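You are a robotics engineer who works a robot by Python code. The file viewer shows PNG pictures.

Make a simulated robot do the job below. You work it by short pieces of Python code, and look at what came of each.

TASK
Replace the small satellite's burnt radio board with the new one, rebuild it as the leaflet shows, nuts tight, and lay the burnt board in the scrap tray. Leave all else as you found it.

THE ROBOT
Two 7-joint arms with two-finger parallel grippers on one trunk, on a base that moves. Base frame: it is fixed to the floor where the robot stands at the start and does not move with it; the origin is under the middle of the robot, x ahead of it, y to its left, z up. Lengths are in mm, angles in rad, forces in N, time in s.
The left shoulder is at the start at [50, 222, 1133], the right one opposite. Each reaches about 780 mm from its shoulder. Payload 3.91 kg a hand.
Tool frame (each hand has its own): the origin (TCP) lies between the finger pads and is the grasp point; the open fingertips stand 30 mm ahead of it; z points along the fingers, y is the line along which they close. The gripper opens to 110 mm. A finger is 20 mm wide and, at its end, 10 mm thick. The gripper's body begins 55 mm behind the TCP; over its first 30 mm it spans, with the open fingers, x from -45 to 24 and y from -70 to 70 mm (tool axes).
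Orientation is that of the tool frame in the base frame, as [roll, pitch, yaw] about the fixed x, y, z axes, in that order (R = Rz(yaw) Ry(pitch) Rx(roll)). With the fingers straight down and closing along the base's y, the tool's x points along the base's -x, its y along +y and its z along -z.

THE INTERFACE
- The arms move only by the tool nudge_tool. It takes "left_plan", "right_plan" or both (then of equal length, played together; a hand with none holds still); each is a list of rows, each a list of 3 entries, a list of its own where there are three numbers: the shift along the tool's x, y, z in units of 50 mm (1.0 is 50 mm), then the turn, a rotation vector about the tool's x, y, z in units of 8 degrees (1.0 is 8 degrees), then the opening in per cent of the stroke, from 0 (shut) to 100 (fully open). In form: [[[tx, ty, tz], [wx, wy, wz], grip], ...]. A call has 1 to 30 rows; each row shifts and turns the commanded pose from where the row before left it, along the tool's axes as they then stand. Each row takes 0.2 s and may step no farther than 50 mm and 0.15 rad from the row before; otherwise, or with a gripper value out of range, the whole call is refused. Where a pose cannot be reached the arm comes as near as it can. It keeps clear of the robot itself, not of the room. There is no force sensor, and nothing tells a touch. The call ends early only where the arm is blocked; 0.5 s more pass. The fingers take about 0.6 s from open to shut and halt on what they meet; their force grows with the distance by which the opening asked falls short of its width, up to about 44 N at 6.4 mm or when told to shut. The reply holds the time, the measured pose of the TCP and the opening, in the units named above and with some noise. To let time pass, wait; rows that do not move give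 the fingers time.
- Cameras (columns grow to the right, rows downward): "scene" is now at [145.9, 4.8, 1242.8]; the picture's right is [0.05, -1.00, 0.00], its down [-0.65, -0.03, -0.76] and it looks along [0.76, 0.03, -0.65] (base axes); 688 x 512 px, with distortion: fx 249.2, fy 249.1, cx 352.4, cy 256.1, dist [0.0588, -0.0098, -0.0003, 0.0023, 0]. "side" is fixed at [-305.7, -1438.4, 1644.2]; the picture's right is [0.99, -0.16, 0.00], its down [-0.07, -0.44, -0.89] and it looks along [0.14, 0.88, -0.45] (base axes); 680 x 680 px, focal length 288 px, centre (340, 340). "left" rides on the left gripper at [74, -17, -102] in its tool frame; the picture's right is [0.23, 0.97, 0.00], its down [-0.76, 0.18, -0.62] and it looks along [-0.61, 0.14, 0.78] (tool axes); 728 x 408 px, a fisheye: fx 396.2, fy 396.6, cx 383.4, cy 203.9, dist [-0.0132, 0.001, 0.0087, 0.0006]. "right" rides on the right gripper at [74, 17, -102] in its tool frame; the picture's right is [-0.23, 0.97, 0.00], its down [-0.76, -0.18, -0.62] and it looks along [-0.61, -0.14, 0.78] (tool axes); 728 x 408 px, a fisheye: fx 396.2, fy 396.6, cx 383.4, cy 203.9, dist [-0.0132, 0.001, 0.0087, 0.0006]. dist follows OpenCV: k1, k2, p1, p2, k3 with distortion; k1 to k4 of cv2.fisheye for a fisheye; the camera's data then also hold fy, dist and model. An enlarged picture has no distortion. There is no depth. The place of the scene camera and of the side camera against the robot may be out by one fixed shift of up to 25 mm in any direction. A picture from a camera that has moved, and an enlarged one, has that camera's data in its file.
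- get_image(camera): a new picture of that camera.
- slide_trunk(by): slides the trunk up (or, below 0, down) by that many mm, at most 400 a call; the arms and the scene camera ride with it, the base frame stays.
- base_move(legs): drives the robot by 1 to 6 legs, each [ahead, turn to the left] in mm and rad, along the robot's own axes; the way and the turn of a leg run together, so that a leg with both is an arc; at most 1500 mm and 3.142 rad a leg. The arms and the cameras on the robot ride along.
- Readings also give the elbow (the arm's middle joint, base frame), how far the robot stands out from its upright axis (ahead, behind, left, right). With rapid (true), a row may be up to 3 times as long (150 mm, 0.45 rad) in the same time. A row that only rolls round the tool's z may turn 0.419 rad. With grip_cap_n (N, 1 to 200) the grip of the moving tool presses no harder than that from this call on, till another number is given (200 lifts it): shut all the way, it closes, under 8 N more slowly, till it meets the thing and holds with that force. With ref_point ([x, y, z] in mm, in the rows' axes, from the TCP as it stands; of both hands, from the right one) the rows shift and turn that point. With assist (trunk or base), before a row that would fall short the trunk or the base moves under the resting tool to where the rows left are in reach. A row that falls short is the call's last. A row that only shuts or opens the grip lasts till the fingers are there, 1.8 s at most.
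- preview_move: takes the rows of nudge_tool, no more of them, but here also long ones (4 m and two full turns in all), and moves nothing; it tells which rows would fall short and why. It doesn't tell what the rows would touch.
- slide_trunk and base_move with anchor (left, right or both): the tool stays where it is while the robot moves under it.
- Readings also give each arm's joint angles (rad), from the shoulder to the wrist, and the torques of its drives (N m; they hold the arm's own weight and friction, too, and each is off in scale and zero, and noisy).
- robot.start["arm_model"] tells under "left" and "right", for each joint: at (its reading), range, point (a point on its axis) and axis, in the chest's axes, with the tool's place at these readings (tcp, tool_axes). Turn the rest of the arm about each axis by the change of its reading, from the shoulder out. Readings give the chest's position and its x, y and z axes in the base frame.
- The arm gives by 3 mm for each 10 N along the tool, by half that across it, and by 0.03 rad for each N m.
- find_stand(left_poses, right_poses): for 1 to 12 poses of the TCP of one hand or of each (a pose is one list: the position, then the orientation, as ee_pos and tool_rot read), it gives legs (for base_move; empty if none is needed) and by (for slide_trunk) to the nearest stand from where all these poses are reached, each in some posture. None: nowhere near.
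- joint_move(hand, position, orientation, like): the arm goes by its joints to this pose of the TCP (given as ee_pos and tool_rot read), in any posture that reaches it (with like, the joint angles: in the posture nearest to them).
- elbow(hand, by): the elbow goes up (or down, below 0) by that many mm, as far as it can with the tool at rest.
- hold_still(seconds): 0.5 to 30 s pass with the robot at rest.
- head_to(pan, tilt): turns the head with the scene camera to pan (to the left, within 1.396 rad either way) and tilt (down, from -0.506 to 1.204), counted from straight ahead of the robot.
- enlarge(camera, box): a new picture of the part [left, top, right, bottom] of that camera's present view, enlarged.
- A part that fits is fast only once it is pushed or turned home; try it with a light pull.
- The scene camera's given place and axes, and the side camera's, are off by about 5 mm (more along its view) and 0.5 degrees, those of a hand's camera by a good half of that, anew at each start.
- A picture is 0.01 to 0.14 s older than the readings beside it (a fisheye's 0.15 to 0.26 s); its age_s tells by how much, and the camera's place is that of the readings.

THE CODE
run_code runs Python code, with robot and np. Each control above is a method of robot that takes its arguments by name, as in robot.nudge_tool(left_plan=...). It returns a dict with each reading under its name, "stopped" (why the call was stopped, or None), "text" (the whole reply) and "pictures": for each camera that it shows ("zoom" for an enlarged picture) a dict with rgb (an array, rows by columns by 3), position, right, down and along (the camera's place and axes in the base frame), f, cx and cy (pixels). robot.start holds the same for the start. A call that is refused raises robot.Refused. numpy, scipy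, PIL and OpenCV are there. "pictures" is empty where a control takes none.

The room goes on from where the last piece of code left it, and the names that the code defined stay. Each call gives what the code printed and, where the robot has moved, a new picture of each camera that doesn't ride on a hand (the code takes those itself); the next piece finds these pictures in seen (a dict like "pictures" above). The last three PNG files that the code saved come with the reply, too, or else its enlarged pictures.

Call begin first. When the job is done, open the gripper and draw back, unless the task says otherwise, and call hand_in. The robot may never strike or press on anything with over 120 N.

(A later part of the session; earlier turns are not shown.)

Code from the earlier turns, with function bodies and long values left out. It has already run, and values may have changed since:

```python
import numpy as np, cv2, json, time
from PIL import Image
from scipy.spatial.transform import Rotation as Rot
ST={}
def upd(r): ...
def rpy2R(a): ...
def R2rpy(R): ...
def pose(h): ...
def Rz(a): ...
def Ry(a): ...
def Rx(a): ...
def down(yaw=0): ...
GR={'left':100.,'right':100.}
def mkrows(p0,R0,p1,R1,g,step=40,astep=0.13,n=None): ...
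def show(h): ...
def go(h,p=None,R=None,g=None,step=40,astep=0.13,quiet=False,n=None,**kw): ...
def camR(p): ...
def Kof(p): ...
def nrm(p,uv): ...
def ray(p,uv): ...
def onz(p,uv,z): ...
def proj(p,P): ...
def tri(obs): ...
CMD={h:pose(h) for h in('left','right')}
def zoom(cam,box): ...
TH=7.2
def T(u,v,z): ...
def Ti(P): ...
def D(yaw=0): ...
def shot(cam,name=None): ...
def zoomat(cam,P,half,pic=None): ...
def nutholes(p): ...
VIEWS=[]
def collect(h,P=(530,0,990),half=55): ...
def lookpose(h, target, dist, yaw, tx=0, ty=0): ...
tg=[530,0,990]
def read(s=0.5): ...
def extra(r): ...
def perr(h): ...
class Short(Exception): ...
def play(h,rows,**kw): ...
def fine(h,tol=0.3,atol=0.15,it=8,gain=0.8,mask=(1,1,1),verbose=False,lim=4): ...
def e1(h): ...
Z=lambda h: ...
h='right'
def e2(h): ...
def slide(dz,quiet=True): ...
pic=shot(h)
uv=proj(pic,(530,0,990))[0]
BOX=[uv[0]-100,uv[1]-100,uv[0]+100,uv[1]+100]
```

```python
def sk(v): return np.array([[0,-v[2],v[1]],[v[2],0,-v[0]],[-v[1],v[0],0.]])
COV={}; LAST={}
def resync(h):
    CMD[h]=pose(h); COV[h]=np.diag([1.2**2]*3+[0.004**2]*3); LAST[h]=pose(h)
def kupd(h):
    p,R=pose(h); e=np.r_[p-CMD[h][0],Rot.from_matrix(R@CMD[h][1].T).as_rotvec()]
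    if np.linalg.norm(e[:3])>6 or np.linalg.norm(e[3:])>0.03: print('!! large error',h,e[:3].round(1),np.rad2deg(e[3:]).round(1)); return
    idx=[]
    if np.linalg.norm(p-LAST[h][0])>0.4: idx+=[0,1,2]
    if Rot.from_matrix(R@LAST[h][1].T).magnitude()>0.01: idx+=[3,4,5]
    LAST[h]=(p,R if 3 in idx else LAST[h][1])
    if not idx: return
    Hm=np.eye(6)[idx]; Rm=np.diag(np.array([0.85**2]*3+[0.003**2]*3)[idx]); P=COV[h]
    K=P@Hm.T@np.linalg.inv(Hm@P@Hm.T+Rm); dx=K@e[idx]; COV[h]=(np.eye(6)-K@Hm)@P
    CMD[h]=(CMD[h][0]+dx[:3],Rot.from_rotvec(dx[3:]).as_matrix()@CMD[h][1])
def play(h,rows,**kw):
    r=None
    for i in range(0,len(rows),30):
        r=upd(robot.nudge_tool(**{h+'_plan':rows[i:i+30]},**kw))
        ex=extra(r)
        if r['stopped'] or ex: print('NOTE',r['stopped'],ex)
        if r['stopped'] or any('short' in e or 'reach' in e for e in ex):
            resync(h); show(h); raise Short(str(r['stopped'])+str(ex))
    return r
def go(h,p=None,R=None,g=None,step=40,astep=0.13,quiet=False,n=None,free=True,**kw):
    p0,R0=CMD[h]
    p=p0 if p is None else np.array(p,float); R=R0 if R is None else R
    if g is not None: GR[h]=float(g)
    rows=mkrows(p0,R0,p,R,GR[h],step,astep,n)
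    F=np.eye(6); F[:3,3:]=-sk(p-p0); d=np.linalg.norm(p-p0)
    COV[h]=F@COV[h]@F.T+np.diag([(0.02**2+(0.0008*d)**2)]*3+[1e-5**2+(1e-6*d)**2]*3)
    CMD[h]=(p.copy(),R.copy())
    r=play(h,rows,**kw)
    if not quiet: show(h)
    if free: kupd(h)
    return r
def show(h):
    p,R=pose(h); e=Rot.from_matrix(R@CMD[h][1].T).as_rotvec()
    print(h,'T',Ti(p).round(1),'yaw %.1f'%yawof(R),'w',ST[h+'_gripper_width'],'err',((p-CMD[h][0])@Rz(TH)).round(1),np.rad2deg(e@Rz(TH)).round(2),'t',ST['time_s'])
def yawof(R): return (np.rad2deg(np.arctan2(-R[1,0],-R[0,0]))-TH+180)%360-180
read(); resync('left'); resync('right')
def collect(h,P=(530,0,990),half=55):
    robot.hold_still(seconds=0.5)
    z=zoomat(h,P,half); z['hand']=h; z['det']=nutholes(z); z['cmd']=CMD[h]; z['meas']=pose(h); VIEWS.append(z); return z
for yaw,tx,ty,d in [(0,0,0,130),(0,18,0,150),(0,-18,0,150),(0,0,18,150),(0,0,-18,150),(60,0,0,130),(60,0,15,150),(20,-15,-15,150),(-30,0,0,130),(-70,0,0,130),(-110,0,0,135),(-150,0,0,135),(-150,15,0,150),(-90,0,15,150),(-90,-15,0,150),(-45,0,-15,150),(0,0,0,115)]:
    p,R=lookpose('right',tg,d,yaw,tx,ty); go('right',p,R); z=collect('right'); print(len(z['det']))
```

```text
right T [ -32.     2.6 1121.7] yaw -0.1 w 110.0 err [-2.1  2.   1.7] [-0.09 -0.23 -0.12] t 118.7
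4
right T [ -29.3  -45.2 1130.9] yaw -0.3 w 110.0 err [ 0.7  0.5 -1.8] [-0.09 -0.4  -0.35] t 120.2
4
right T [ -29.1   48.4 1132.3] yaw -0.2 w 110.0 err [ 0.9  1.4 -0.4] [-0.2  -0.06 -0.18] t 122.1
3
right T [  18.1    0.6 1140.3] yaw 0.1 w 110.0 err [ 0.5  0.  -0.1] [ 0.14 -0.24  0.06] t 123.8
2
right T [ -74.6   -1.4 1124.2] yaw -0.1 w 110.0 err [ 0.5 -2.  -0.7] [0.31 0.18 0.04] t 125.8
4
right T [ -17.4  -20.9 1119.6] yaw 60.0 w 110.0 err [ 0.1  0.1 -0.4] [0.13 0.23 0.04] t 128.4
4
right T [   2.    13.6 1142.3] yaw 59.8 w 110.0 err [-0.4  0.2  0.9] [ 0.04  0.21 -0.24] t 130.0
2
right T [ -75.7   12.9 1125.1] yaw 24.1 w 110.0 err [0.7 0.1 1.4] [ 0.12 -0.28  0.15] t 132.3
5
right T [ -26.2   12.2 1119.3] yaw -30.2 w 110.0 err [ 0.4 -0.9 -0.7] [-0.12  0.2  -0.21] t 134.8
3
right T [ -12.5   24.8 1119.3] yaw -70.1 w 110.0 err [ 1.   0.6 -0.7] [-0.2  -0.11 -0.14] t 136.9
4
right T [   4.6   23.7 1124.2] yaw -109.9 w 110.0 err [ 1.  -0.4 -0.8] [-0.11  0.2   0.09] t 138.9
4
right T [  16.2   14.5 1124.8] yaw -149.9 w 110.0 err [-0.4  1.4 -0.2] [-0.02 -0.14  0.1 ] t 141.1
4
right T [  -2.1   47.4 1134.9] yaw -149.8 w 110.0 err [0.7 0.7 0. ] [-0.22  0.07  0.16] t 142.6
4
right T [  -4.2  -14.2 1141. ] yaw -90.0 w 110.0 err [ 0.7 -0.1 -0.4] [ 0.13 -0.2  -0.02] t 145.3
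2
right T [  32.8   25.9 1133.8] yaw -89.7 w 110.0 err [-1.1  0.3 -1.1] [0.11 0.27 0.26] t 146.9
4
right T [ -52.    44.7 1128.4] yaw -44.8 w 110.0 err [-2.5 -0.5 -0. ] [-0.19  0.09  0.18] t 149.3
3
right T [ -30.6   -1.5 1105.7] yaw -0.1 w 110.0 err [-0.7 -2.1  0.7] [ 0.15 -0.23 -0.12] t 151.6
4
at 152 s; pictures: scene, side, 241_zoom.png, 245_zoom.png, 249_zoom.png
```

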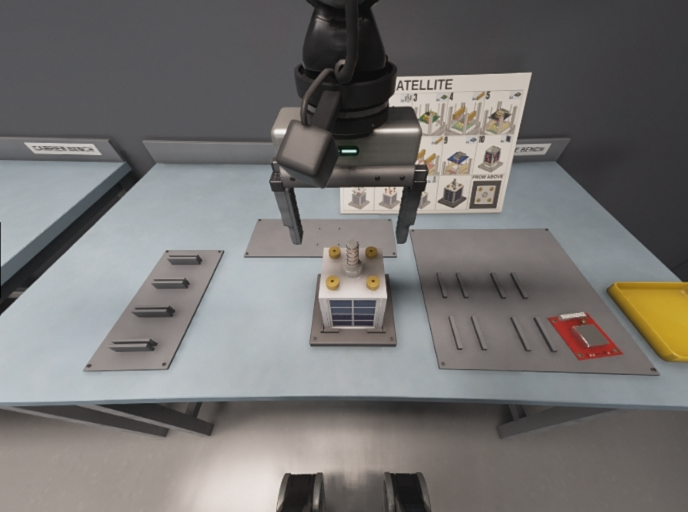

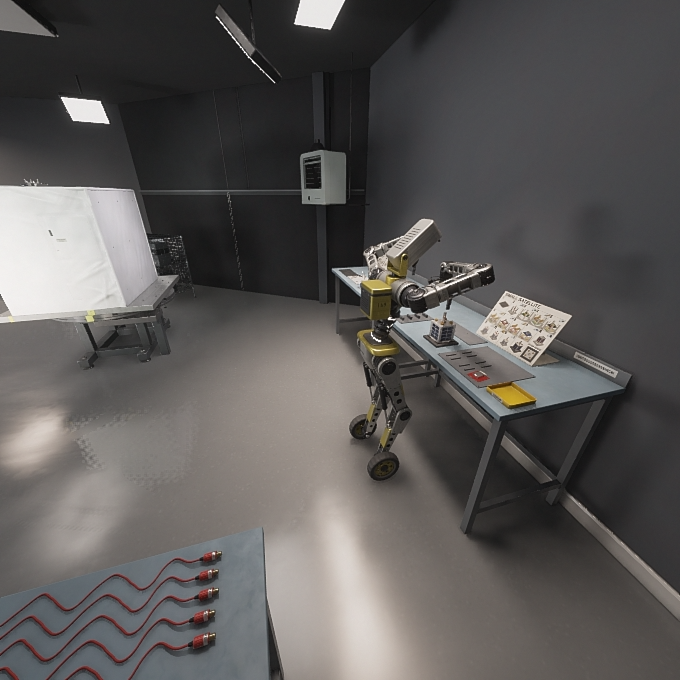

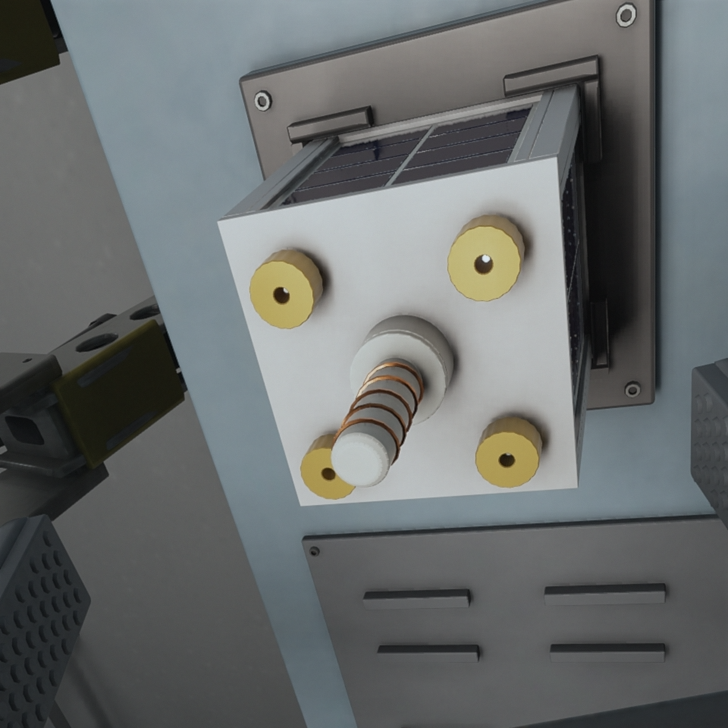

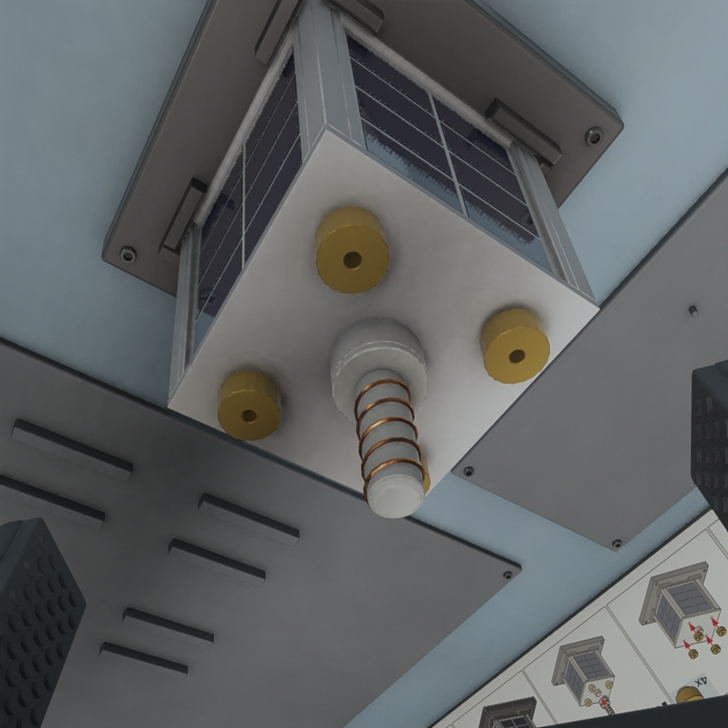

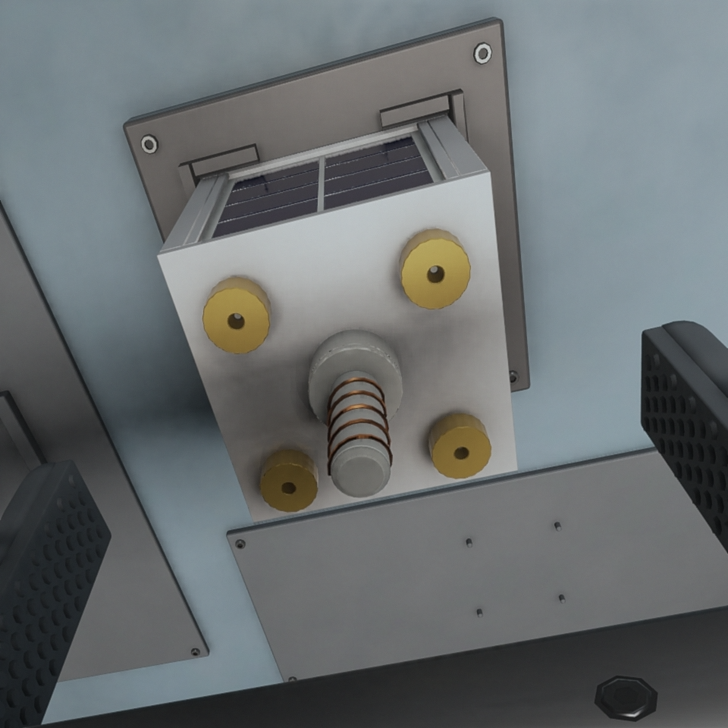

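```python
go('right',T(-30,-100,1130),D(0),quiet=True); r=go('right',T(-40,-330,1130),D(0))
go('left',T(-40,150,1140),D(0))
r=go('left',T(-30,0,1130),D(0)); print([l for l in r['text'].split('\n') if 'allow' in l])
for yaw,tx,ty,d in [(0,0,0,130),(0,-18,0,150),(0,18,0,150),(0,0,18,150),(0,0,-18,150),(-60,0,0,130),(-60,0,15,150),(-20,15,-15,150),(30,0,0,130),(70,0,0,130),(110,0,0,135),(150,0,0,135),(150,-15,0,150),(90,0,15,150),(90,15,0,150),(45,0,-15,150),(0,0,0,115)]:
    p,R=lookpose('left',tg,d,yaw,tx,ty); go('left',p,R); z=collect('left'); print(len(z['det']))
```

```text
right T [ -39.4 -330.9 1128.5] yaw -0.1 w 110.0 err [ 0.6 -0.9 -1.5] [ 0.03 -0.17 -0.12] t 154.8
left T [ -42.   149.2 1140.4] yaw 0.2 w 110.1 err [-2.  -0.8  0.4] [0.21 0.17 0.22] t 156.3
left T [ -29.8    0.2 1132.1] yaw 0.2 w 110.1 err [0.2 0.2 2.1] [0.09 0.17 0.22] t 157.6
["left joints allow a turn about the tool's z of: [4.538, -2.094]"]
left T [ -28.     1.5 1120.7] yaw 0.2 w 110.1 err [1.9 0.9 0.7] [ 0.03 -0.06  0.17] t 158.3
4
left T [ -29.8   47.2 1132.1] yaw 0.1 w 110.1 err [ 0.1  0.2 -0.6] [ 0.03 -0.17  0.05] t 159.8
4
left T [ -28.4  -46.2 1130.5] yaw 0.2 w 110.1 err [ 1.5 -0.5 -2.2] [0.37 0.34 0.22] t 161.7
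3
left T [  18.3    2.1 1140.1] yaw -0.0 w 110.1 err [ 0.7  1.5 -0.3] [-0.09 -0.01  0.02] t 163.4
2
left T [ -75.5    1.  1126.1] yaw -0.0 w 110.1 err [-0.4  0.3  1.2] [-0.03 -0.11 -0.01] t 165.3
5
left T [ -15.4   22.9 1120.9] yaw -60.0 w 110.1 err [2.1 0.6 0.9] [ 0.25 -0.09 -0.  ] t 168.2
4
left T [   2.1  -11.2 1141. ] yaw -60.0 w 110.1 err [-0.3  0.9 -0.4] [0.24 0.18 0.01] t 169.7
3
left T [ -76.7  -10.5 1123.5] yaw -23.8 w 110.1 err [-0.3  1.  -0.2] [-0.01 -0.02  0.12] t 172.0
4
left T [ -26.   -11.3 1121.2] yaw 30.4 w 110.1 err [0.6 0.5 1.2] [-0.09 -0.25  0.36] t 174.5
4
left T [ -12.5  -24.  1120.4] yaw 70.2 w 110.1 err [ 1.  -1.2  0.4] [0.16 0.1  0.24] t 176.7
4
left T [   3.9  -21.9 1125.5] yaw 110.0 w 110.1 err [0.3 1.  0.5] [0.08 0.12 0.  ] t 178.7
5
NOTE None ['left hand out of reach, approached as far as the arm can: row 3 (row 3: joint 5, 7 at its end (1 is at the shoulder); short by 1.0 mm and 0.105 rad)']
left T [   9.7  -16.8 1123.2] yaw 124.3 w 110.1 err [0. 0. 0.] [0. 0. 0.] t 180.1
Traceback (most recent call last):
  File "code21", line 6, in <module>
    p,R=lookpose('left',tg,d,yaw,tx,ty); go('left',p,R); z=collect('left'); print(len(z['det']))
                                         ~~^^^^^^^^^^^^
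  File "code20", line 34, in go
    r=play(h,rows,**kw)
  File "code20", line 24, in play
    resync(h); show(h); raise Short(str(r['stopped'])+str(ex))
                        ^^^^^^^^^^^^^^^^^^^^^^^^^^^^^^^^^^^^^^
Short: None['left hand out of reach, approached as far as the arm can: row 3 (row 3: joint 5, 7 at its end (1 is at the shoulder); short by 1.0 mm and 0.105 rad)']
at 180 s; pictures: scene, side, 290_zoom.png, 294_zoom.png, 298_zoom.png
```

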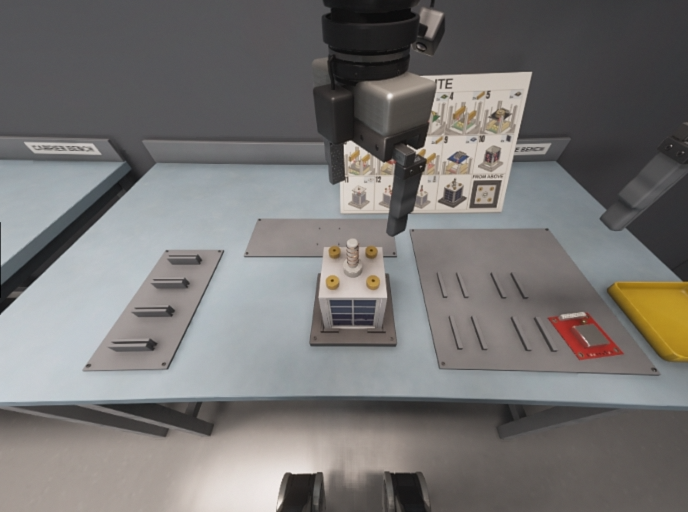

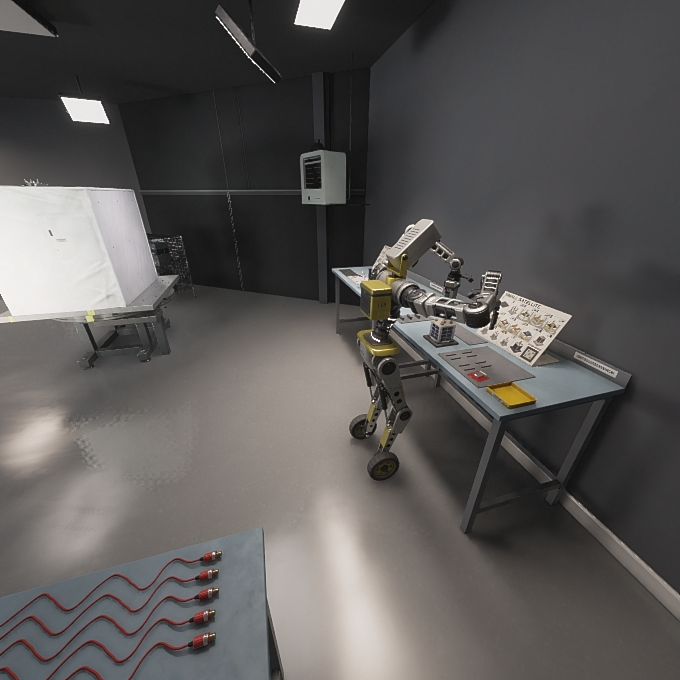

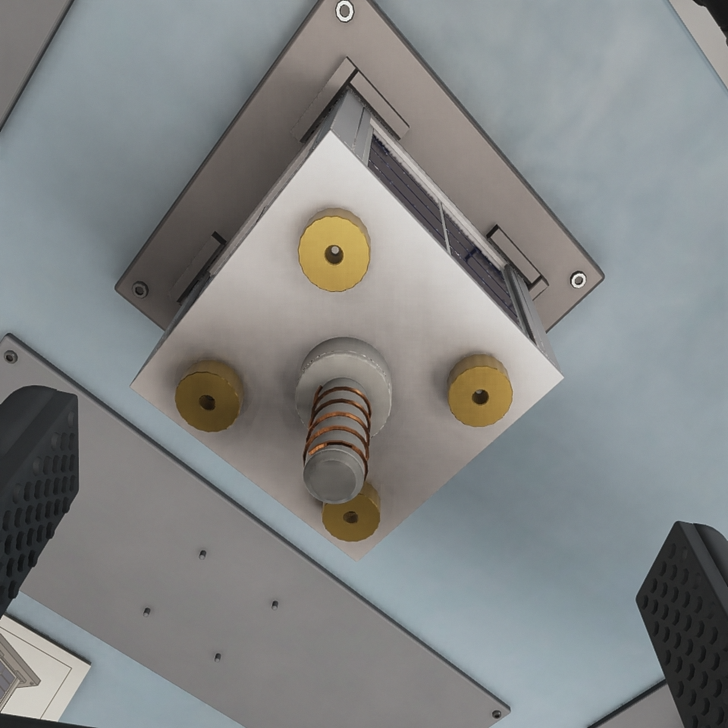

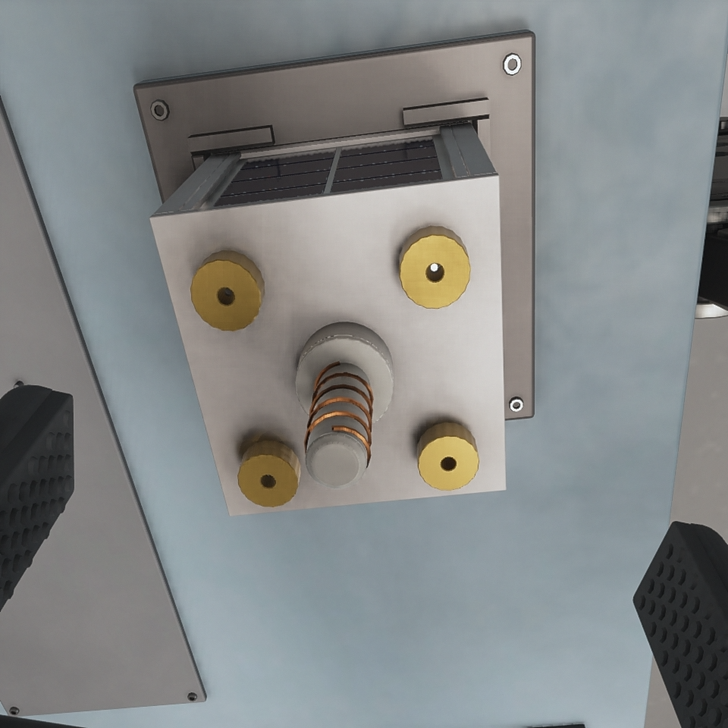

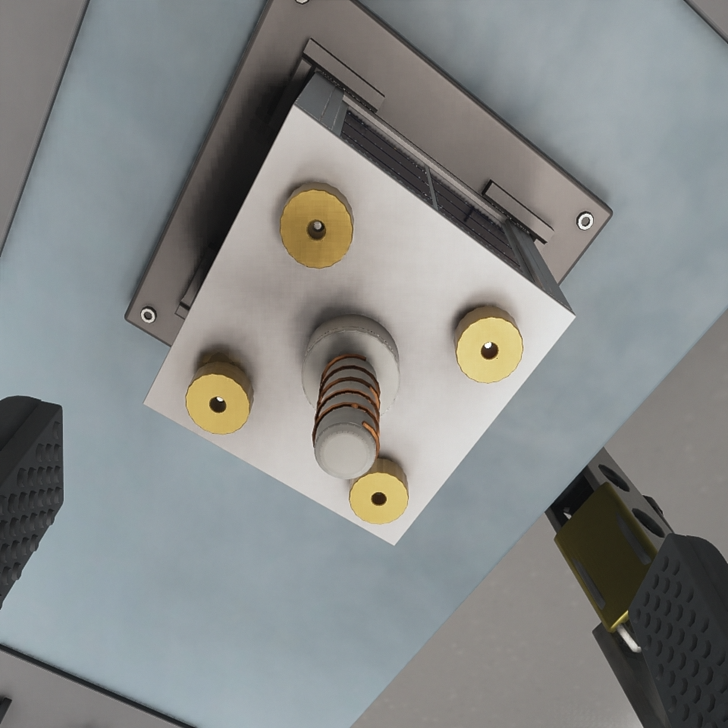

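```python
for yaw,tx,ty,d in [(90,0,15,150),(90,15,0,150),(45,0,-15,150),(0,0,0,115),(-100,0,0,130),(-140,0,0,130),(-140,15,0,145),(-90,0,-15,145)]:
    p,R=lookpose('left',tg,d,yaw,tx,ty); go('left',p,R,quiet=True); z=collect('left')
go('left',T(-30,0,1130),D(0))
from scipy.optimize import least_squares
CAL={'left':np.zeros(6),'right':np.zeros(6),'scene':np.zeros(6)}
def corr(p,c,dp=None):
    q=dict(p); R=camR(p); u,_,vt=np.linalg.svd(R); R=u@vt
    pos=np.array(p['position'],float)+R@c[:3]; R=R@Rot.from_rotvec(c[3:]).as_matrix()
    if dp is not None:
        piv=np.array(p['position'],float)+camR(p)@[0,0,127.]   # about the TCP
        W=Rot.from_rotvec(dp[3:]).as_matrix(); pos=piv+W@(pos-piv)+dp[:3]; R=W@R
    q['position']=pos; q['right'],q['down'],q['along']=R.T; return q
N0=np.array([T(-38,30,990),T(-38,-30,990),T(28,30,990),T(28,-30,990)])
def assoc(N,thr):
    obs=[]
    for i,z in enumerate(VIEWS):
        pr=proj(corr(z,CAL[z['hand']]),N)
        for d in z['det']:
            k=np.linalg.norm(pr-d[:2],axis=1)
            if k.min()<thr: obs.append((i,int(k.argmin()),np.array(d[:2])))
    return obs
obs=assoc(N0,70)
N=np.array([tri([(VIEWS[i],uv) for i,k,uv in obs if k==j])[0] for j in range(4)]); print(Ti(N))
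obs=assoc(N,30); print(len(obs),len(VIEWS))
def res(x):
    cl={'left':x[:6],'right':x[6:12]}; N=x[12:24].reshape(4,3); dp=x[24:].reshape(-1,6); out=[]
    PR=[proj(corr(z,cl[z['hand']],dp[i]),N) for i,z in enumerate(VIEWS)]
    for i,k,uv in obs: out+=list((PR[i][k]-uv)/0.5)
    out+=list((dp/np.array([.7]*3+[.0028]*3)).ravel())
    out+=list(x[:12]/np.array(([3]*3+[.005]*3)*2))
    return np.array(out)
x0=np.r_[np.zeros(12),N.ravel(),np.zeros(6*len(VIEWS))]
t0=time.time(); s=least_squares(res,x0,loss='soft_l1',f_scale=2.0,x_scale=np.r_[([1]*3+[.004]*3)*2,[1]*12,([1]*3+[.004]*3)*len(VIEWS)],max_nfev=15); print(time.time()-t0)
x=s.x; sd=np.sqrt(np.diag(np.linalg.inv(s.jac.T@s.jac)))
print('left',x[:3],np.rad2deg(x[3:6]),sd[:3],np.rad2deg(sd[3:6])); print('right',x[6:9],np.rad2deg(x[9:12]))
N=x[12:24].reshape(4,3); print(Ti(N),sd[12:15]); rr=res(x); print('px rms',np.sqrt(np.mean(rr[:2*len(obs)]**2))*.5,np.median(abs(rr[:2*len(obs)]))*.5)
dp=x[24:].reshape(-1,6); print(dp[:,:3].std(0),np.rad2deg(dp[:,3:].std(0)))
```

```text
left T [ -31.1    1.4 1131.4] yaw 0.2 w 110.1 err [-1.1  1.4  1.4] [-0.03 -0.11  0.23] t 201.1
[[-28.279  27.744 985.047]
 [-28.145 -32.15  983.834]
 [ 31.25   27.134 983.861]
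 [ 31.21  -32.685 984.379]]
139 40
12.444403171539307
left [ 1.115 -1.818  0.163] [ 0.279  0.157 -0.069] [0.615 0.808 1.8  ] [0.112 0.15  0.153]
right [-1.996  1.851 -0.212] [-0.337 -0.209  0.137]
[[-28.316  26.724 984.335]
 [-28.669 -32.832 984.369]
 [ 31.195  26.334 984.269]
 [ 30.867 -33.193 984.345]] [0.26  0.237 0.675]
px rms 0.2410140967319245 0.1643983741109878
[0.605 0.403 0.238] [0.056 0.082 0.029]
at 201 s; pictures: scene, side, 324_zoom.png, 328_zoom.png, 332_zoom.png
```

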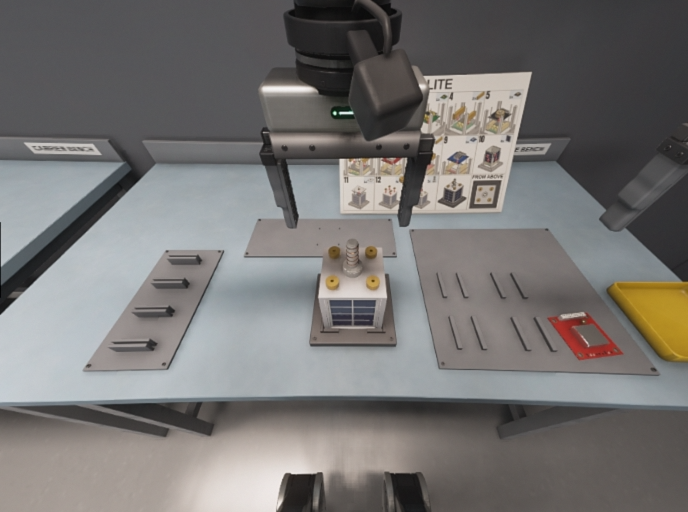

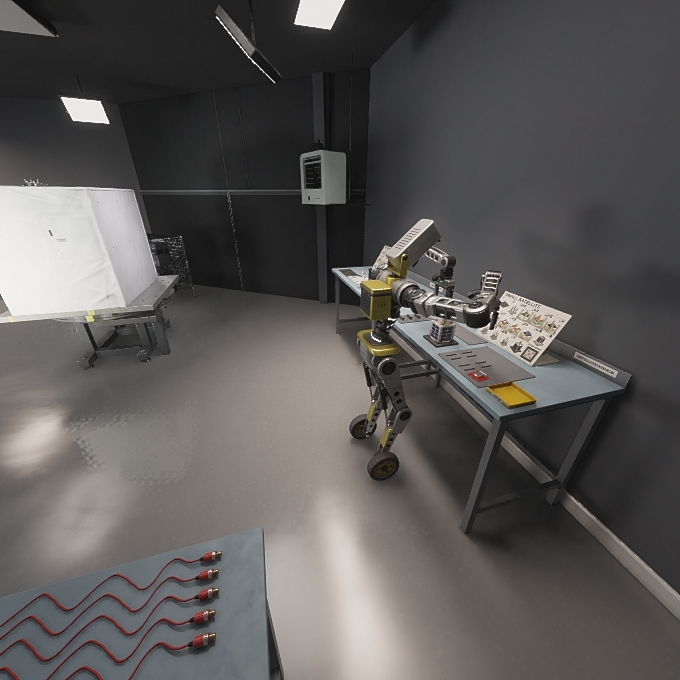

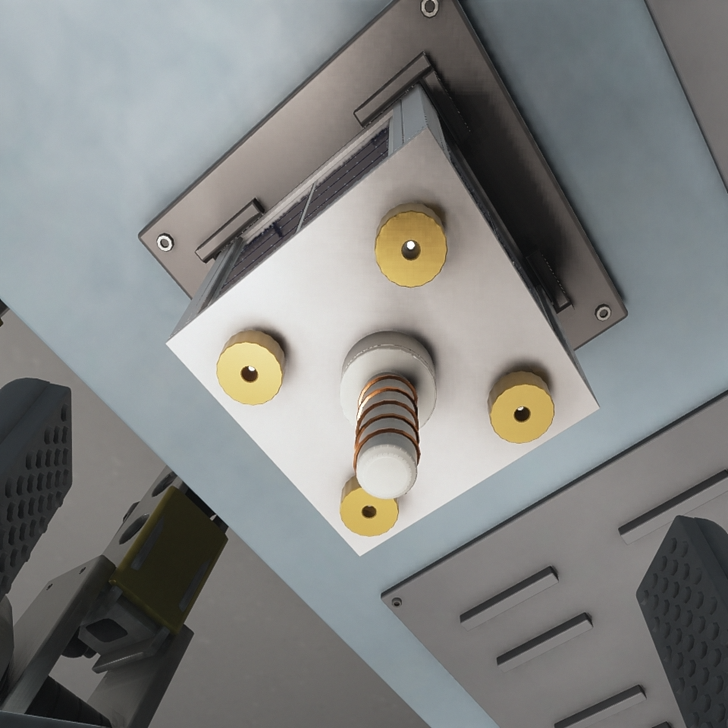

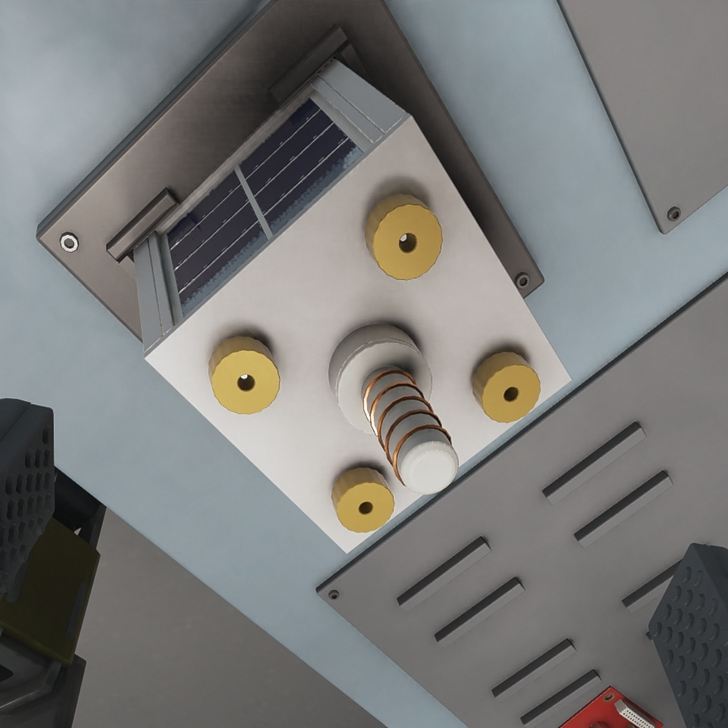

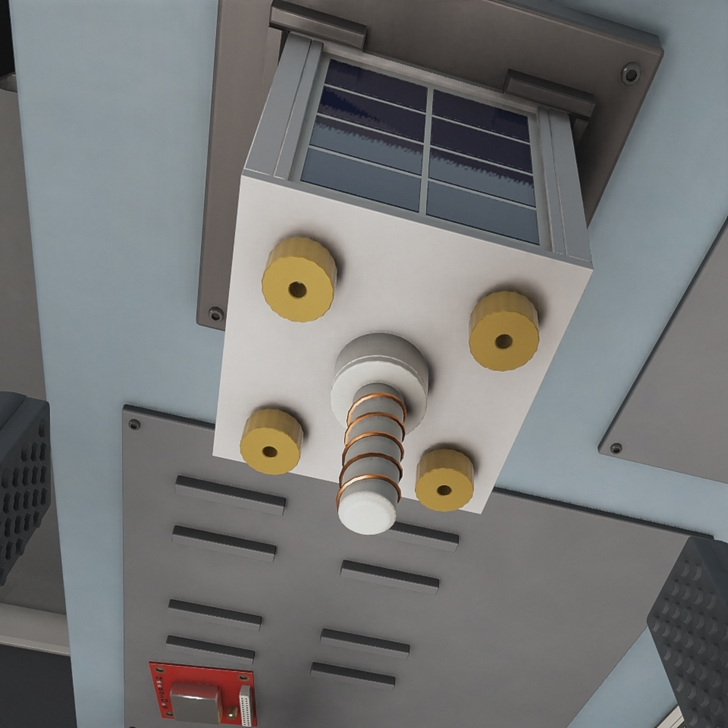

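```python
SQ=np.array([[-30,30],[-30,-30],[30,30],[30,-30.]])
def mkN(q): return np.array([q[:3]+Rz(q[3])@np.r_[s*q[4],0] for s in SQ])
def res2(x,ssd):
    N=mkN(x[12:17]); return np.r_[res(np.r_[x[:12],N.ravel(),x[17:]]),(x[16]-1)/ssd]
for ssd in [1.0,1e-4]:
    y0=np.r_[x[:12],N.mean(0),TH-0.35,1.0,x[24:]]
    s2=least_squares(res2,y0,args=(ssd,),loss='soft_l1',f_scale=2.0,x_scale=np.r_[([1]*3+[.004]*3)*2,1,1,1,.2,.001,([1]*3+[.004]*3)*len(VIEWS)],max_nfev=12)
    y=s2.x; print(ssd,s2.cost,'L',y[:3],np.rad2deg(y[3:6]),'R',y[6:9],np.rad2deg(y[9:12]),y[12:17])
CAL['left']=y[:6];CAL['right']=y[6:12]
C0=np.r_[y[12:14],0]; TH=float(y[15]); ZN=y[14]
DP=y[17:].reshape(-1,6); CV=[corr(z,CAL[z['hand']],DP[i]) for i,z in enumerate(VIEWS)]
a,b,c=CV[-3],CV[-2],CV[-1]; d=CV[20]; e=CV[19]; f=CV[18]
print('lid corner FR', [ (Ti(P).round(1),r) for P,r in [tri([(d,(158,254)),(c,(213,455)),(b,(346,553))])]])
print('lid corner FL', [ (Ti(P).round(1),r) for P,r in [tri([(d,(490,171)),(c,(242,174)),(b,(144,357)),(a,(165,342))])]])
print('lid corner BL', [ (Ti(P).round(1),r) for P,r in [tri([(d,(518,470)),(c,(593,268)),(b,(411,116)),(a,(425,128))])]])
print('screw FL', [ (Ti(P).round(1),r) for P,r in [tri([(d,(482,53)),(c,(215,314)),(f,(626,15))])]])
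print('screw FL', [ (Ti(P).round(1),r) for P,r in [tri([(d,(482,53)),(f,(262,101))])]])
print('ant top', [ (Ti(P).round(1),r) for P,r in [tri([(d,(360,473)),(c,(366,515)),(b,(429,469)),(a,(386,475))])]])
```

```text
1.0 46.776939788793186 L [ 1.918 -2.816  0.164] [ 0.084 -0.029 -0.063] R [-4.032  2.231 -0.155] [-0.274  0.117  0.422] [536.594  -3.212 984.471   6.763   0.992]
0.0001 47.42490393116283 L [ 1.974 -2.316 -1.819] [ 0.082 -0.029 -0.063] R [-4.109  2.774 -2.135] [-0.276  0.117  0.422] [536.654  -3.255 984.305   6.763   1.   ]
lid corner FR [(array([-49.8, -49.5, 970.5]), [0.32, 0.34, 0.07])]
lid corner FL [(array([-49.7,  50. , 970.1]), [0.16, 0.19, 0.07, 0.1])]
lid corner BL [(array([ 49.5,  50. , 971.1]), [0.21, 0.43, 0.18, 0.39])]
screw FL [(array([ -20. ,   56.6, 1010.6]), [63.1, 32.54, 91.68])]
screw FL [(array([-66.1,  65.8, 865.9]), [0.11, 0.11])]
ant top [(array([  -0.2,   -0. , 1034.4]), [0.13, 0.15, 0.27, 0.4])]
at 201 s; pictures: none, as the robot has not moved
```

```python
s2=least_squares(res2,y,args=(1e-4,),loss='soft_l1',f_scale=2.0,x_scale='jac',max_nfev=25)
y=s2.x; print(s2.cost,s2.status,'L',y[:3],np.rad2deg(y[3:6]),'R',y[6:9],np.rad2deg(y[9:12]),y[12:17])
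CAL['left']=y[:6];CAL['right']=y[6:12]
C0=np.r_[y[12:14],0]; TH=float(y[15]); ZN=y[14]
DP=y[17:].reshape(-1,6); CV=[corr(z,CAL[z['hand']],DP[i]) for i,z in enumerate(VIEWS)]
# camera mounts in the tool frame
MNT={}
for h in ('left','right'):
    vs=[z for z in VIEWS if z['hand']==h and 'meas' in z]
    ps=np.array([z['meas'][1].T@(z['position']-z['meas'][0]) for z in vs]); Rs=Rot.from_matrix([z['meas'][1].T@camR(z) for z in vs])
    print(h,ps.mean(0),ps.std(0)); Rm=Rs.mean().as_matrix()
    MNT[h]=(ps.mean(0)+Rm@CAL[h][:3],Rm@Rot.from_rotvec(CAL[h][3:]).as_matrix())
    # true pose against commanded pose
    E=[]
    for i,z in enumerate(VIEWS):
        if z['hand']==h and 'meas' in z:
            Rt=camR(CV[i])@MNT[h][1].T; pt=CV[i]['position']-Rt@MNT[h][0]; E.append(np.r_[pt-z['cmd'][0],np.rad2deg(Rot.from_matrix(Rt@z['cmd'][1].T).as_rotvec())])
    print(np.mean(E,0),np.std(E,0))
def withpose(p,h,pose_):
    q=dict(p); q['position']=pose_[0]+pose_[1]@MNT[h][0]; q['right'],q['down'],q['along']=(pose_[1]@MNT[h][1]).T; return q
def intool(p,h): return withpose(p,h,(np.zeros(3),np.eye(3)))
def grip(h,w,cap=None,wait=3,free=False):
    GR[h]=float(np.clip(w/110*100,0,100)); kw={} if cap is None else dict(grip_cap_n=cap)
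    r=play(h,[Z(h)]*wait,**kw); return ST[h+'_gripper_width']
def draw(p,pts=(),lines=(),name='a',col=(255,0,0),scale=1):
    im=p['rgb'].copy()
    if scale!=1: im=cv2.resize(im,None,fx=scale,fy=scale,interpolation=cv2.INTER_CUBIC)
    S=lambda uv:(np.array(uv)+.5)*scale-.5
    for L in lines:
        L=np.array(L,float); Q=np.concatenate([np.linspace(L[i],L[i+1],8) for i in range(len(L)-1)])
        cv2.polylines(im,[np.round(S(proj(p,Q))*16).astype(np.int32)],False,col,1,cv2.LINE_AA,4)
    for P in pts:
        uv=S(proj(p,P)[0]); cv2.drawMarker(im,tuple(int(round(t)) for t in uv),(0,255,0),cv2.MARKER_CROSS,9,1)
    Image.fromarray(im).save(name+'.png'); return im
FZ={}
for w in (60,20):
    print(grip('left',w)); read(); zz=zoom('left',[383-130,30,383+130,290]); FZ[w]=intool(zz,'left'); W=ST['left_gripper_width']/2
    draw(FZ[w],lines=[[[s*10,t*W,30],[-s*10,t*W,30],[-s*10,t*W,0]] for s in(1,-1) for t in(1,-1)],name=f'f{w}')
```

```text
47.42490393107691 3 L [ 1.974 -2.316 -1.819] [ 0.082 -0.029 -0.063] R [-4.109  2.774 -2.135] [-0.276  0.117  0.422] [536.654  -3.255 984.305   6.763   1.   ]
left [  73.745  -16.981 -102.912] [1.261 1.092 0.987]
[ 0.287  1.225  0.183  0.052 -0.043  0.059] [0.7   0.505 0.669 0.101 0.103 0.121]
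right [  73.26    17.977 -101.958] [1.257 1.044 0.916]
[ 0.162  0.701 -0.252  0.023  0.022 -0.002] [0.804 0.762 0.665 0.101 0.125 0.125]
59.8
19.9
at 204 s; pictures: scene, side, f60.png, f20.png
```

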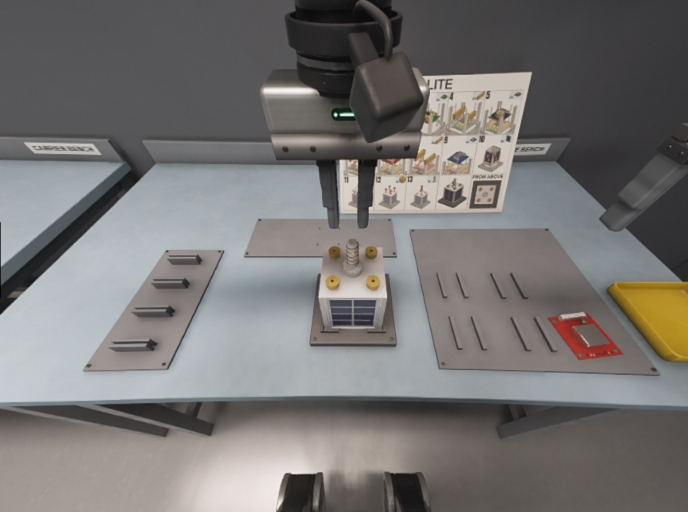

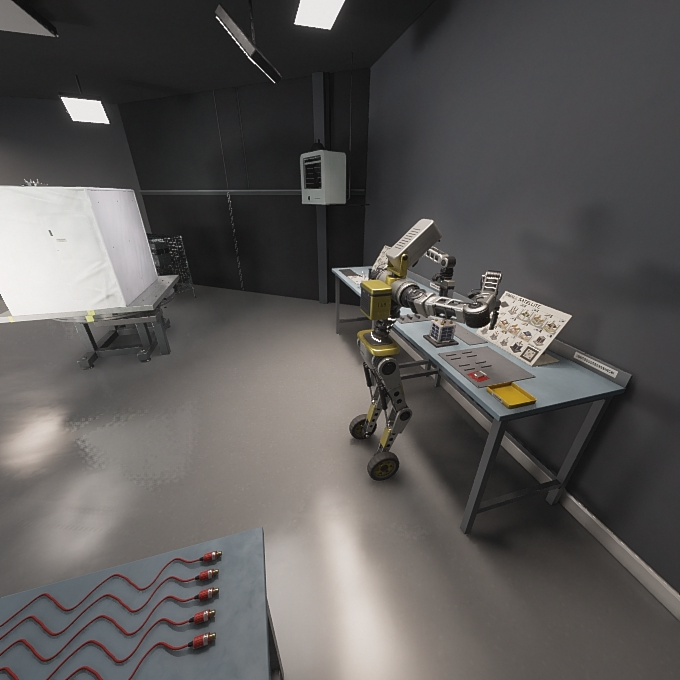

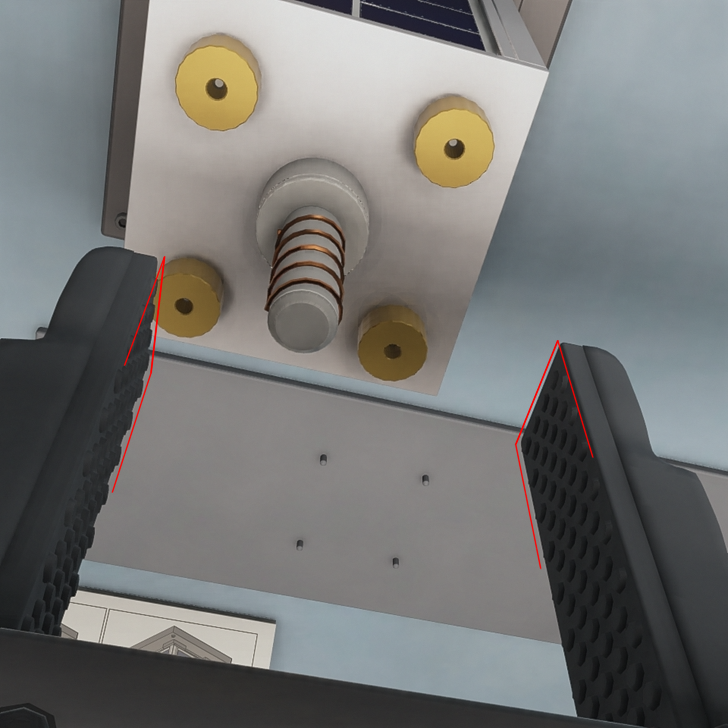

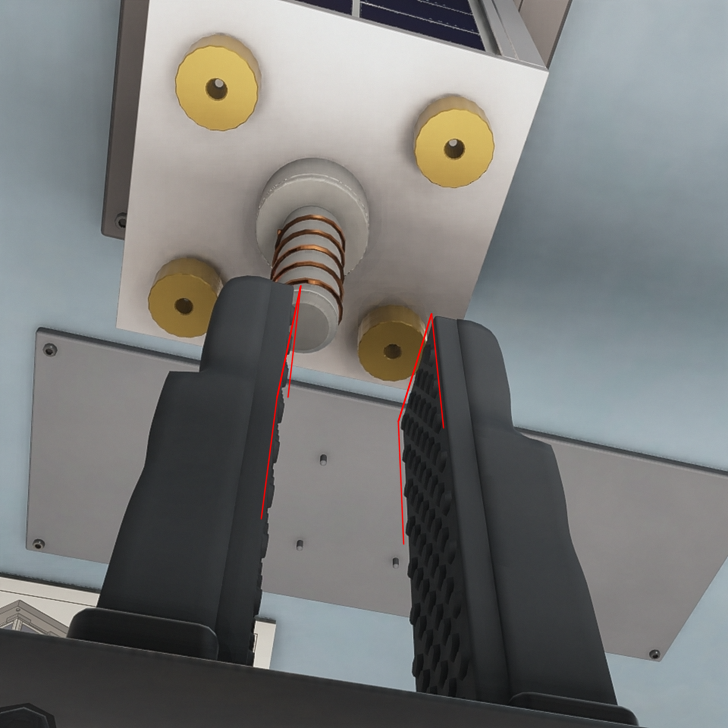

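```python
def onplane(p,uv,n,d):
    o,dd=ray(p,uv); n=np.array(n,float); return o+dd*(d-o@n)/(dd@n)
for uv in [(432,315),(458,319),(490,327),(505,360),(512,425),(550,445),(565,490),(570,530),(610,690)]: print(onplane(FZ[20],uv,[1,0,0],10)-[0,10,0])
a,b,c=CV[-3],CV[-2],CV[-1]; d=CV[20]; e=CV[19]; f=CV[18]
def tp(name,obs):
    P,r=tri(obs); print(name,Ti(P).round(1),r); return P
LM={}
LM['bmFR']=tp('backmat screw',[(d,(240,544)),(e,(469,471)),(c,(616,448)),(b,(673,213))])
LM['rmFL']=tp('rightmat screw',[(f,(314,551)),(c,(134,424)),(b,(333,595)),(a,(397,602))])
LM['sFL']=tp('sFL',[(d,(482,53)),(f,(262,101)),(e,(127,255))][:2])
LM['sFR']=tp('sFR',[(d,(148,144)),(e,(127,255)),(c,(215,314))])
LM['sBL']=tp('sBL',[(e,(594,135)),(f,(626,15)),(c,(631,73))])
LM['sBR']=tp('sBR',[(f,(632,389)),(b,(523,280)),(a,(603,312))])
tp('rail1 FL top',[(f,(365,595)),(c,(177,480)),(b,(398,599))])
grip('left',110)
go('left',T(-20,200,1130),D(0))
ZS=zoom('scene',[285,230,421,350]); ZS2=zoom('scene',[400,215,680,385]);ZS3=zoom('scene',[70,205,410,385])
```

```text
[10.     0.071 29.499]
[10.     4.146 29.986]
[10.     9.133 29.603]
[10.    10.458 20.498]
[10.     9.497  3.753]
[10.    14.27   0.818]
[10.    14.788 -8.37 ]
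[ 10.     14.134 -16.003]
[ 10.     14.193 -39.713]
backmat screw [137.3 -93.3 855.5] [0.42, 0.46, 0.5, 0.47]
rightmat screw [-103.  -147.2  855.9] [0.38, 0.28, 0.43, 0.51]
sFL [-66.1  65.8 865.9] [0.11, 0.11]
sFR [-66.1 -67.1 863.9] [0.24, 0.21, 0.1]
sBL [ 66.1  65.8 864.1] [0.45, 0.25, 0.51]
sBR [ 66.1 -65.2 867.3] [0.36, 0.13, 0.36]
rail1 FL top [ -78.1 -174.   861.2] [0.27, 0.78, 0.91]
left T [ -22.3  199.8 1130.9] yaw 0.1 w 110.1 err [-2.3 -0.2  0.9] [-0.32 -0.17  0.15] t 206.7
at 207 s; pictures: scene, side, 344_zoom.png, 345_zoom.png, 346_zoom.png
```

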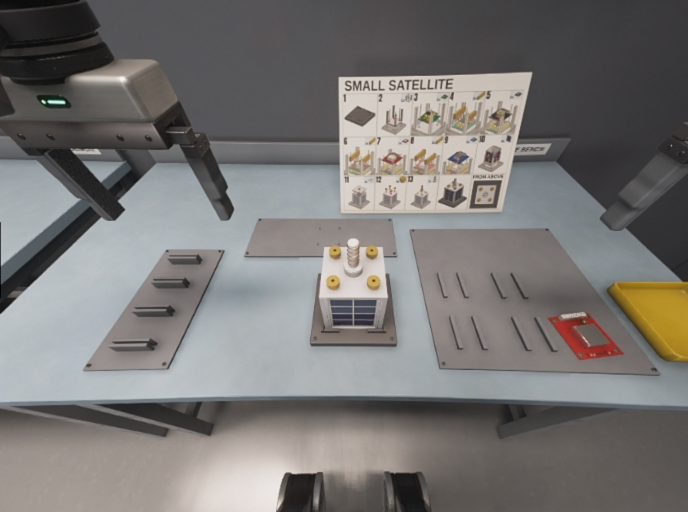

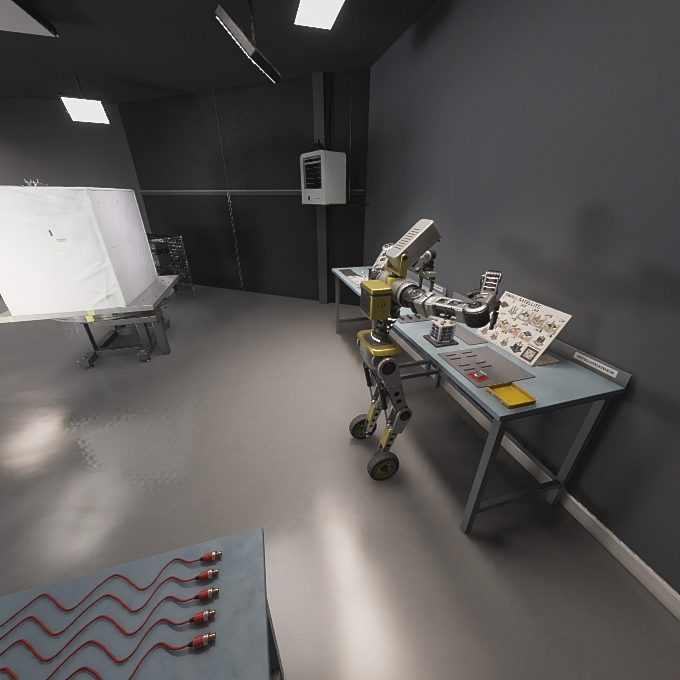

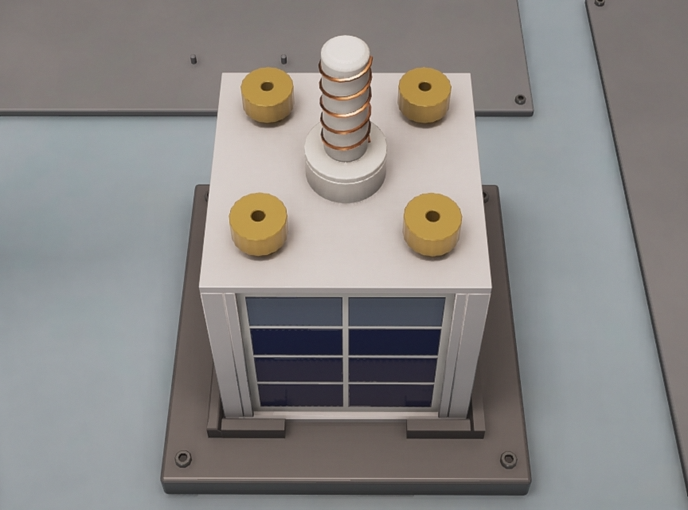

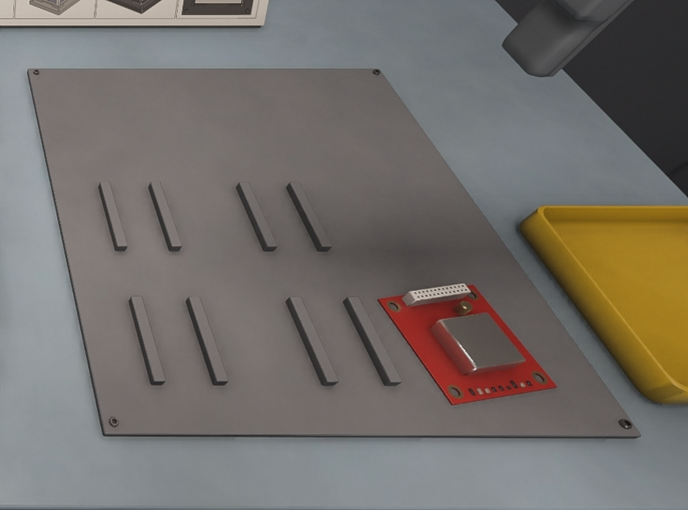

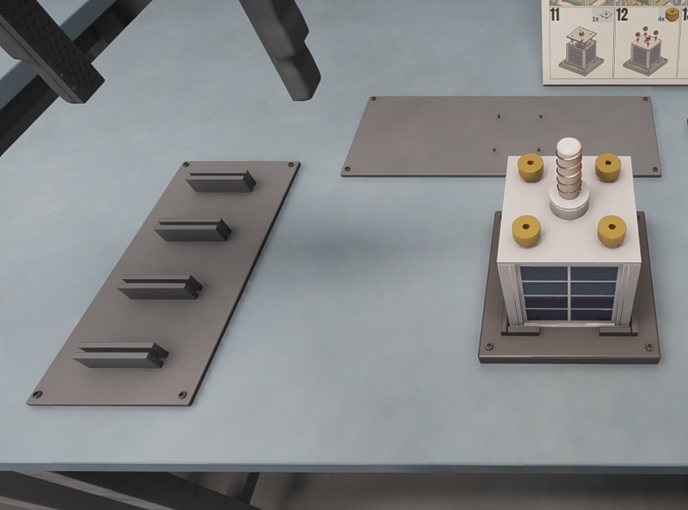

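```python
SO=[(ZS,(258,216),T(-30,30,ZN)),(ZS,(432.5,216.5),T(-30,-30,ZN)),(ZS,(267,86.5),T(30,30,ZN)),(ZS,(425,87),T(30,-30,ZN)),
(ZS,(200.5,288),T(-50,50,970.4)),(ZS,(491,288.5),T(-50,-50,970.4)),(ZS,(222,73),T(50,50,970.4)),(ZS,(470.5,73.5),T(50,-50,970.4)),
(ZS,(183,457.5),T(-66,66,865.5)),(ZS,(508.5,458),T(-66,-66,865.5)),(ZS,(520,98.5),LM['bmFR']),(ZS2,(114,421),LM['rmFL']),(ZS,(345,51),T(0,0,1034.4))]
def rs(c): return np.concatenate([(proj(corr(z,c),P)[0]-uv)*1200/z['f'] for z,uv,P in SO]+[c[3:]/0.009])
s3=least_squares(rs,np.zeros(6),x_scale='jac'); CAL['scene']=s3.x; print(s3.x[:3],np.rad2deg(s3.x[3:]),rs(s3.x).round(1))
def cs(p): return corr(p,CAL['scene'])
A=cs(ZS);B=cs(ZS2);C=cs(ZS3)
def oz(name,p,uv,z): P=Ti(onz(p,uv,z)); print(name,P.round(1)); return P
oz('mat FL',B,(104,434),854);oz('mat FR',B,(639,435),854);oz('mat BL',B,(28,69),854);oz('mat BR',B,(380,69),854)
for n,uv in dict(r1a=(158,380),r1b=(135,297),r2a=(220,380),r2b=(193,297),r3a=(330,381),r3b=(293,298),r4a=(395,381),r4b=(352,298),r5a=(121,246),r5b=(104,183),r6a=(175,246),r7a=(270,246),r8a=(325,247)).items(): oz(n,B,uv,860)
for n,uv in dict(hFL=(455.5,392),hFR=(538.5,378.5),hBL=(394,305),hBR=(469,295)).items(): oz(n,B,uv,861.6)
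for n,uv in dict(p1=(494,152),p2=(540,152),p3=(499,118),p4=(541,118),bFL=(342,175),bBL=(370,96),bBR=(650,96),rFL=(27,404),rFR=(190,404),rBR=(300,162),s1L=(73,368),s1R=(158,368),s2L=(120,299),s3L=(159,241),s4L=(191,193)).items(): oz(n,C,uv,854)
oz('nut L',A,(229.5,217),ZN);oz('nut R',A,(287,217),ZN);oz('cupL',A,(305,147),984);oz('cupR',A,(387,147),984);oz('antL',A,(320.5,56),1032);oz('antR',A,(370,56),1032)
```

```text
[ 1.787 13.533  7.042] [-0.469  0.005  0.424] [ 0.3  0.1  0.2 -0.3  0.1  0.1 -0.4 -0.4 -1.6 -0.4  1.1 -0.5 -0.  -0.1 -0.3 -0.7  0.7  0.2  0.   0.5  0.4  0.6 -0.7 -0.1  0.3  1.1 -0.9  0.   0.8]
mat FL [-110.2 -140.1  854. ]
mat FR [-109.8 -469.3  854. ]
mat BL [ 218.6 -140.8  854. ]
mat BR [ 218.4 -470.8  854. ]
r1a [ -78.7 -180.2  860. ]
r1b [ -20.2 -180.   860. ]
r2a [ -78.6 -219.9  860. ]
r2b [ -20.1 -220.6  860. ]
r3a [ -79.1 -290.1  860. ]
r3b [ -20.7 -290.   860. ]
r4a [ -78.9 -331.7  860. ]
r4b [ -20.6 -331.1  860. ]
r5a [  21.3 -180.   860. ]
r5b [  79.7 -180.3  860. ]
r6a [  21.4 -220.   860. ]
r7a [  21.5 -290.1  860. ]
r8a [  20.7 -330.3  860. ]
hFL [ -86.5 -365.   861.6]
hFR [ -77.7 -422.7  861.6]
hBL [ -26.7 -356.3  861.6]
hBR [ -19.  -412.3  861.6]
p1 [163.9  85.4 854. ]
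p2 [163.9  33.5 854. ]
p3 [219.7  84.8 854. ]
p4 [219.7  34.5 854. ]
bFL [129.5 247.6 854. ]
bBL [259.8 249.7 854. ]
bBR [259.4 -99.7 854. ]
rFL [-109.9  429.4  854. ]
rFR [-109.5  299.9  854. ]
rBR [148.6 299.9 854. ]
s1L [-81.3 410.6 854. ]
s1R [-81.1 340.  854. ]
s2L [-18.6 406.8 854. ]
s3L [ 43.9 403.5 854. ]
s4L [104.3 400.6 854. ]
nut L [-30.4  39.9 984.3]
nut R [-30.4  20.1 984.3]
cupL [  0.7  14.8 984. ]
cupR [  0.8 -15.  984. ]
antL [   0.5    8.2 1032. ]
antR [   0.5   -8.1 1032. ]
at 207 s; pictures: none, as the robot has not moved
```

```python
go('left',T(-40,280,1130),D(0),quiet=True)
go('right',T(0,-150,1120),D(0),g=40,quiet=True); go('right',T(0,0,1100),D(0))
go('right',T(0,0,1070),D(0)); go('right',T(0,0,1050),D(0));  go('right',T(0,0,1032),D(0))
def hz(h,P,half=40,usecmd=False):
    z=zoomat(h,P,half); return corr(z,CAL[h])
def sz(P,half=70):
    pic=cs(shot('scene')); return cs(zoomat('scene',P,half,pic))
read(); z=hz('right',T(0,0,1000),45); zs=sz(T(0,0,970),90)
```

```text
right T [   0.3    2.8 1100.7] yaw -0.1 w 44.2 err [0.3 2.8 0.7] [-0.09 -0.06 -0.14] t 210.7
right T [  -1.3    3.  1069.3] yaw -0.1 w 44.2 err [-1.3  3.  -0.7] [-0.09 -0.17 -0.14] t 211.4
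right T [   0.4    0.  1048.8] yaw -0.1 w 44.2 err [ 0.4  0.  -1.2] [-0.09 -0.06 -0.14] t 211.9
right T [   1.4    1.7 1031.6] yaw -0.1 w 44.2 err [ 1.4  1.7 -0.4] [-0.09 -0.17 -0.14] t 212.5
at 213 s; pictures: scene, side, 356_zoom.png, 358_zoom.png
```

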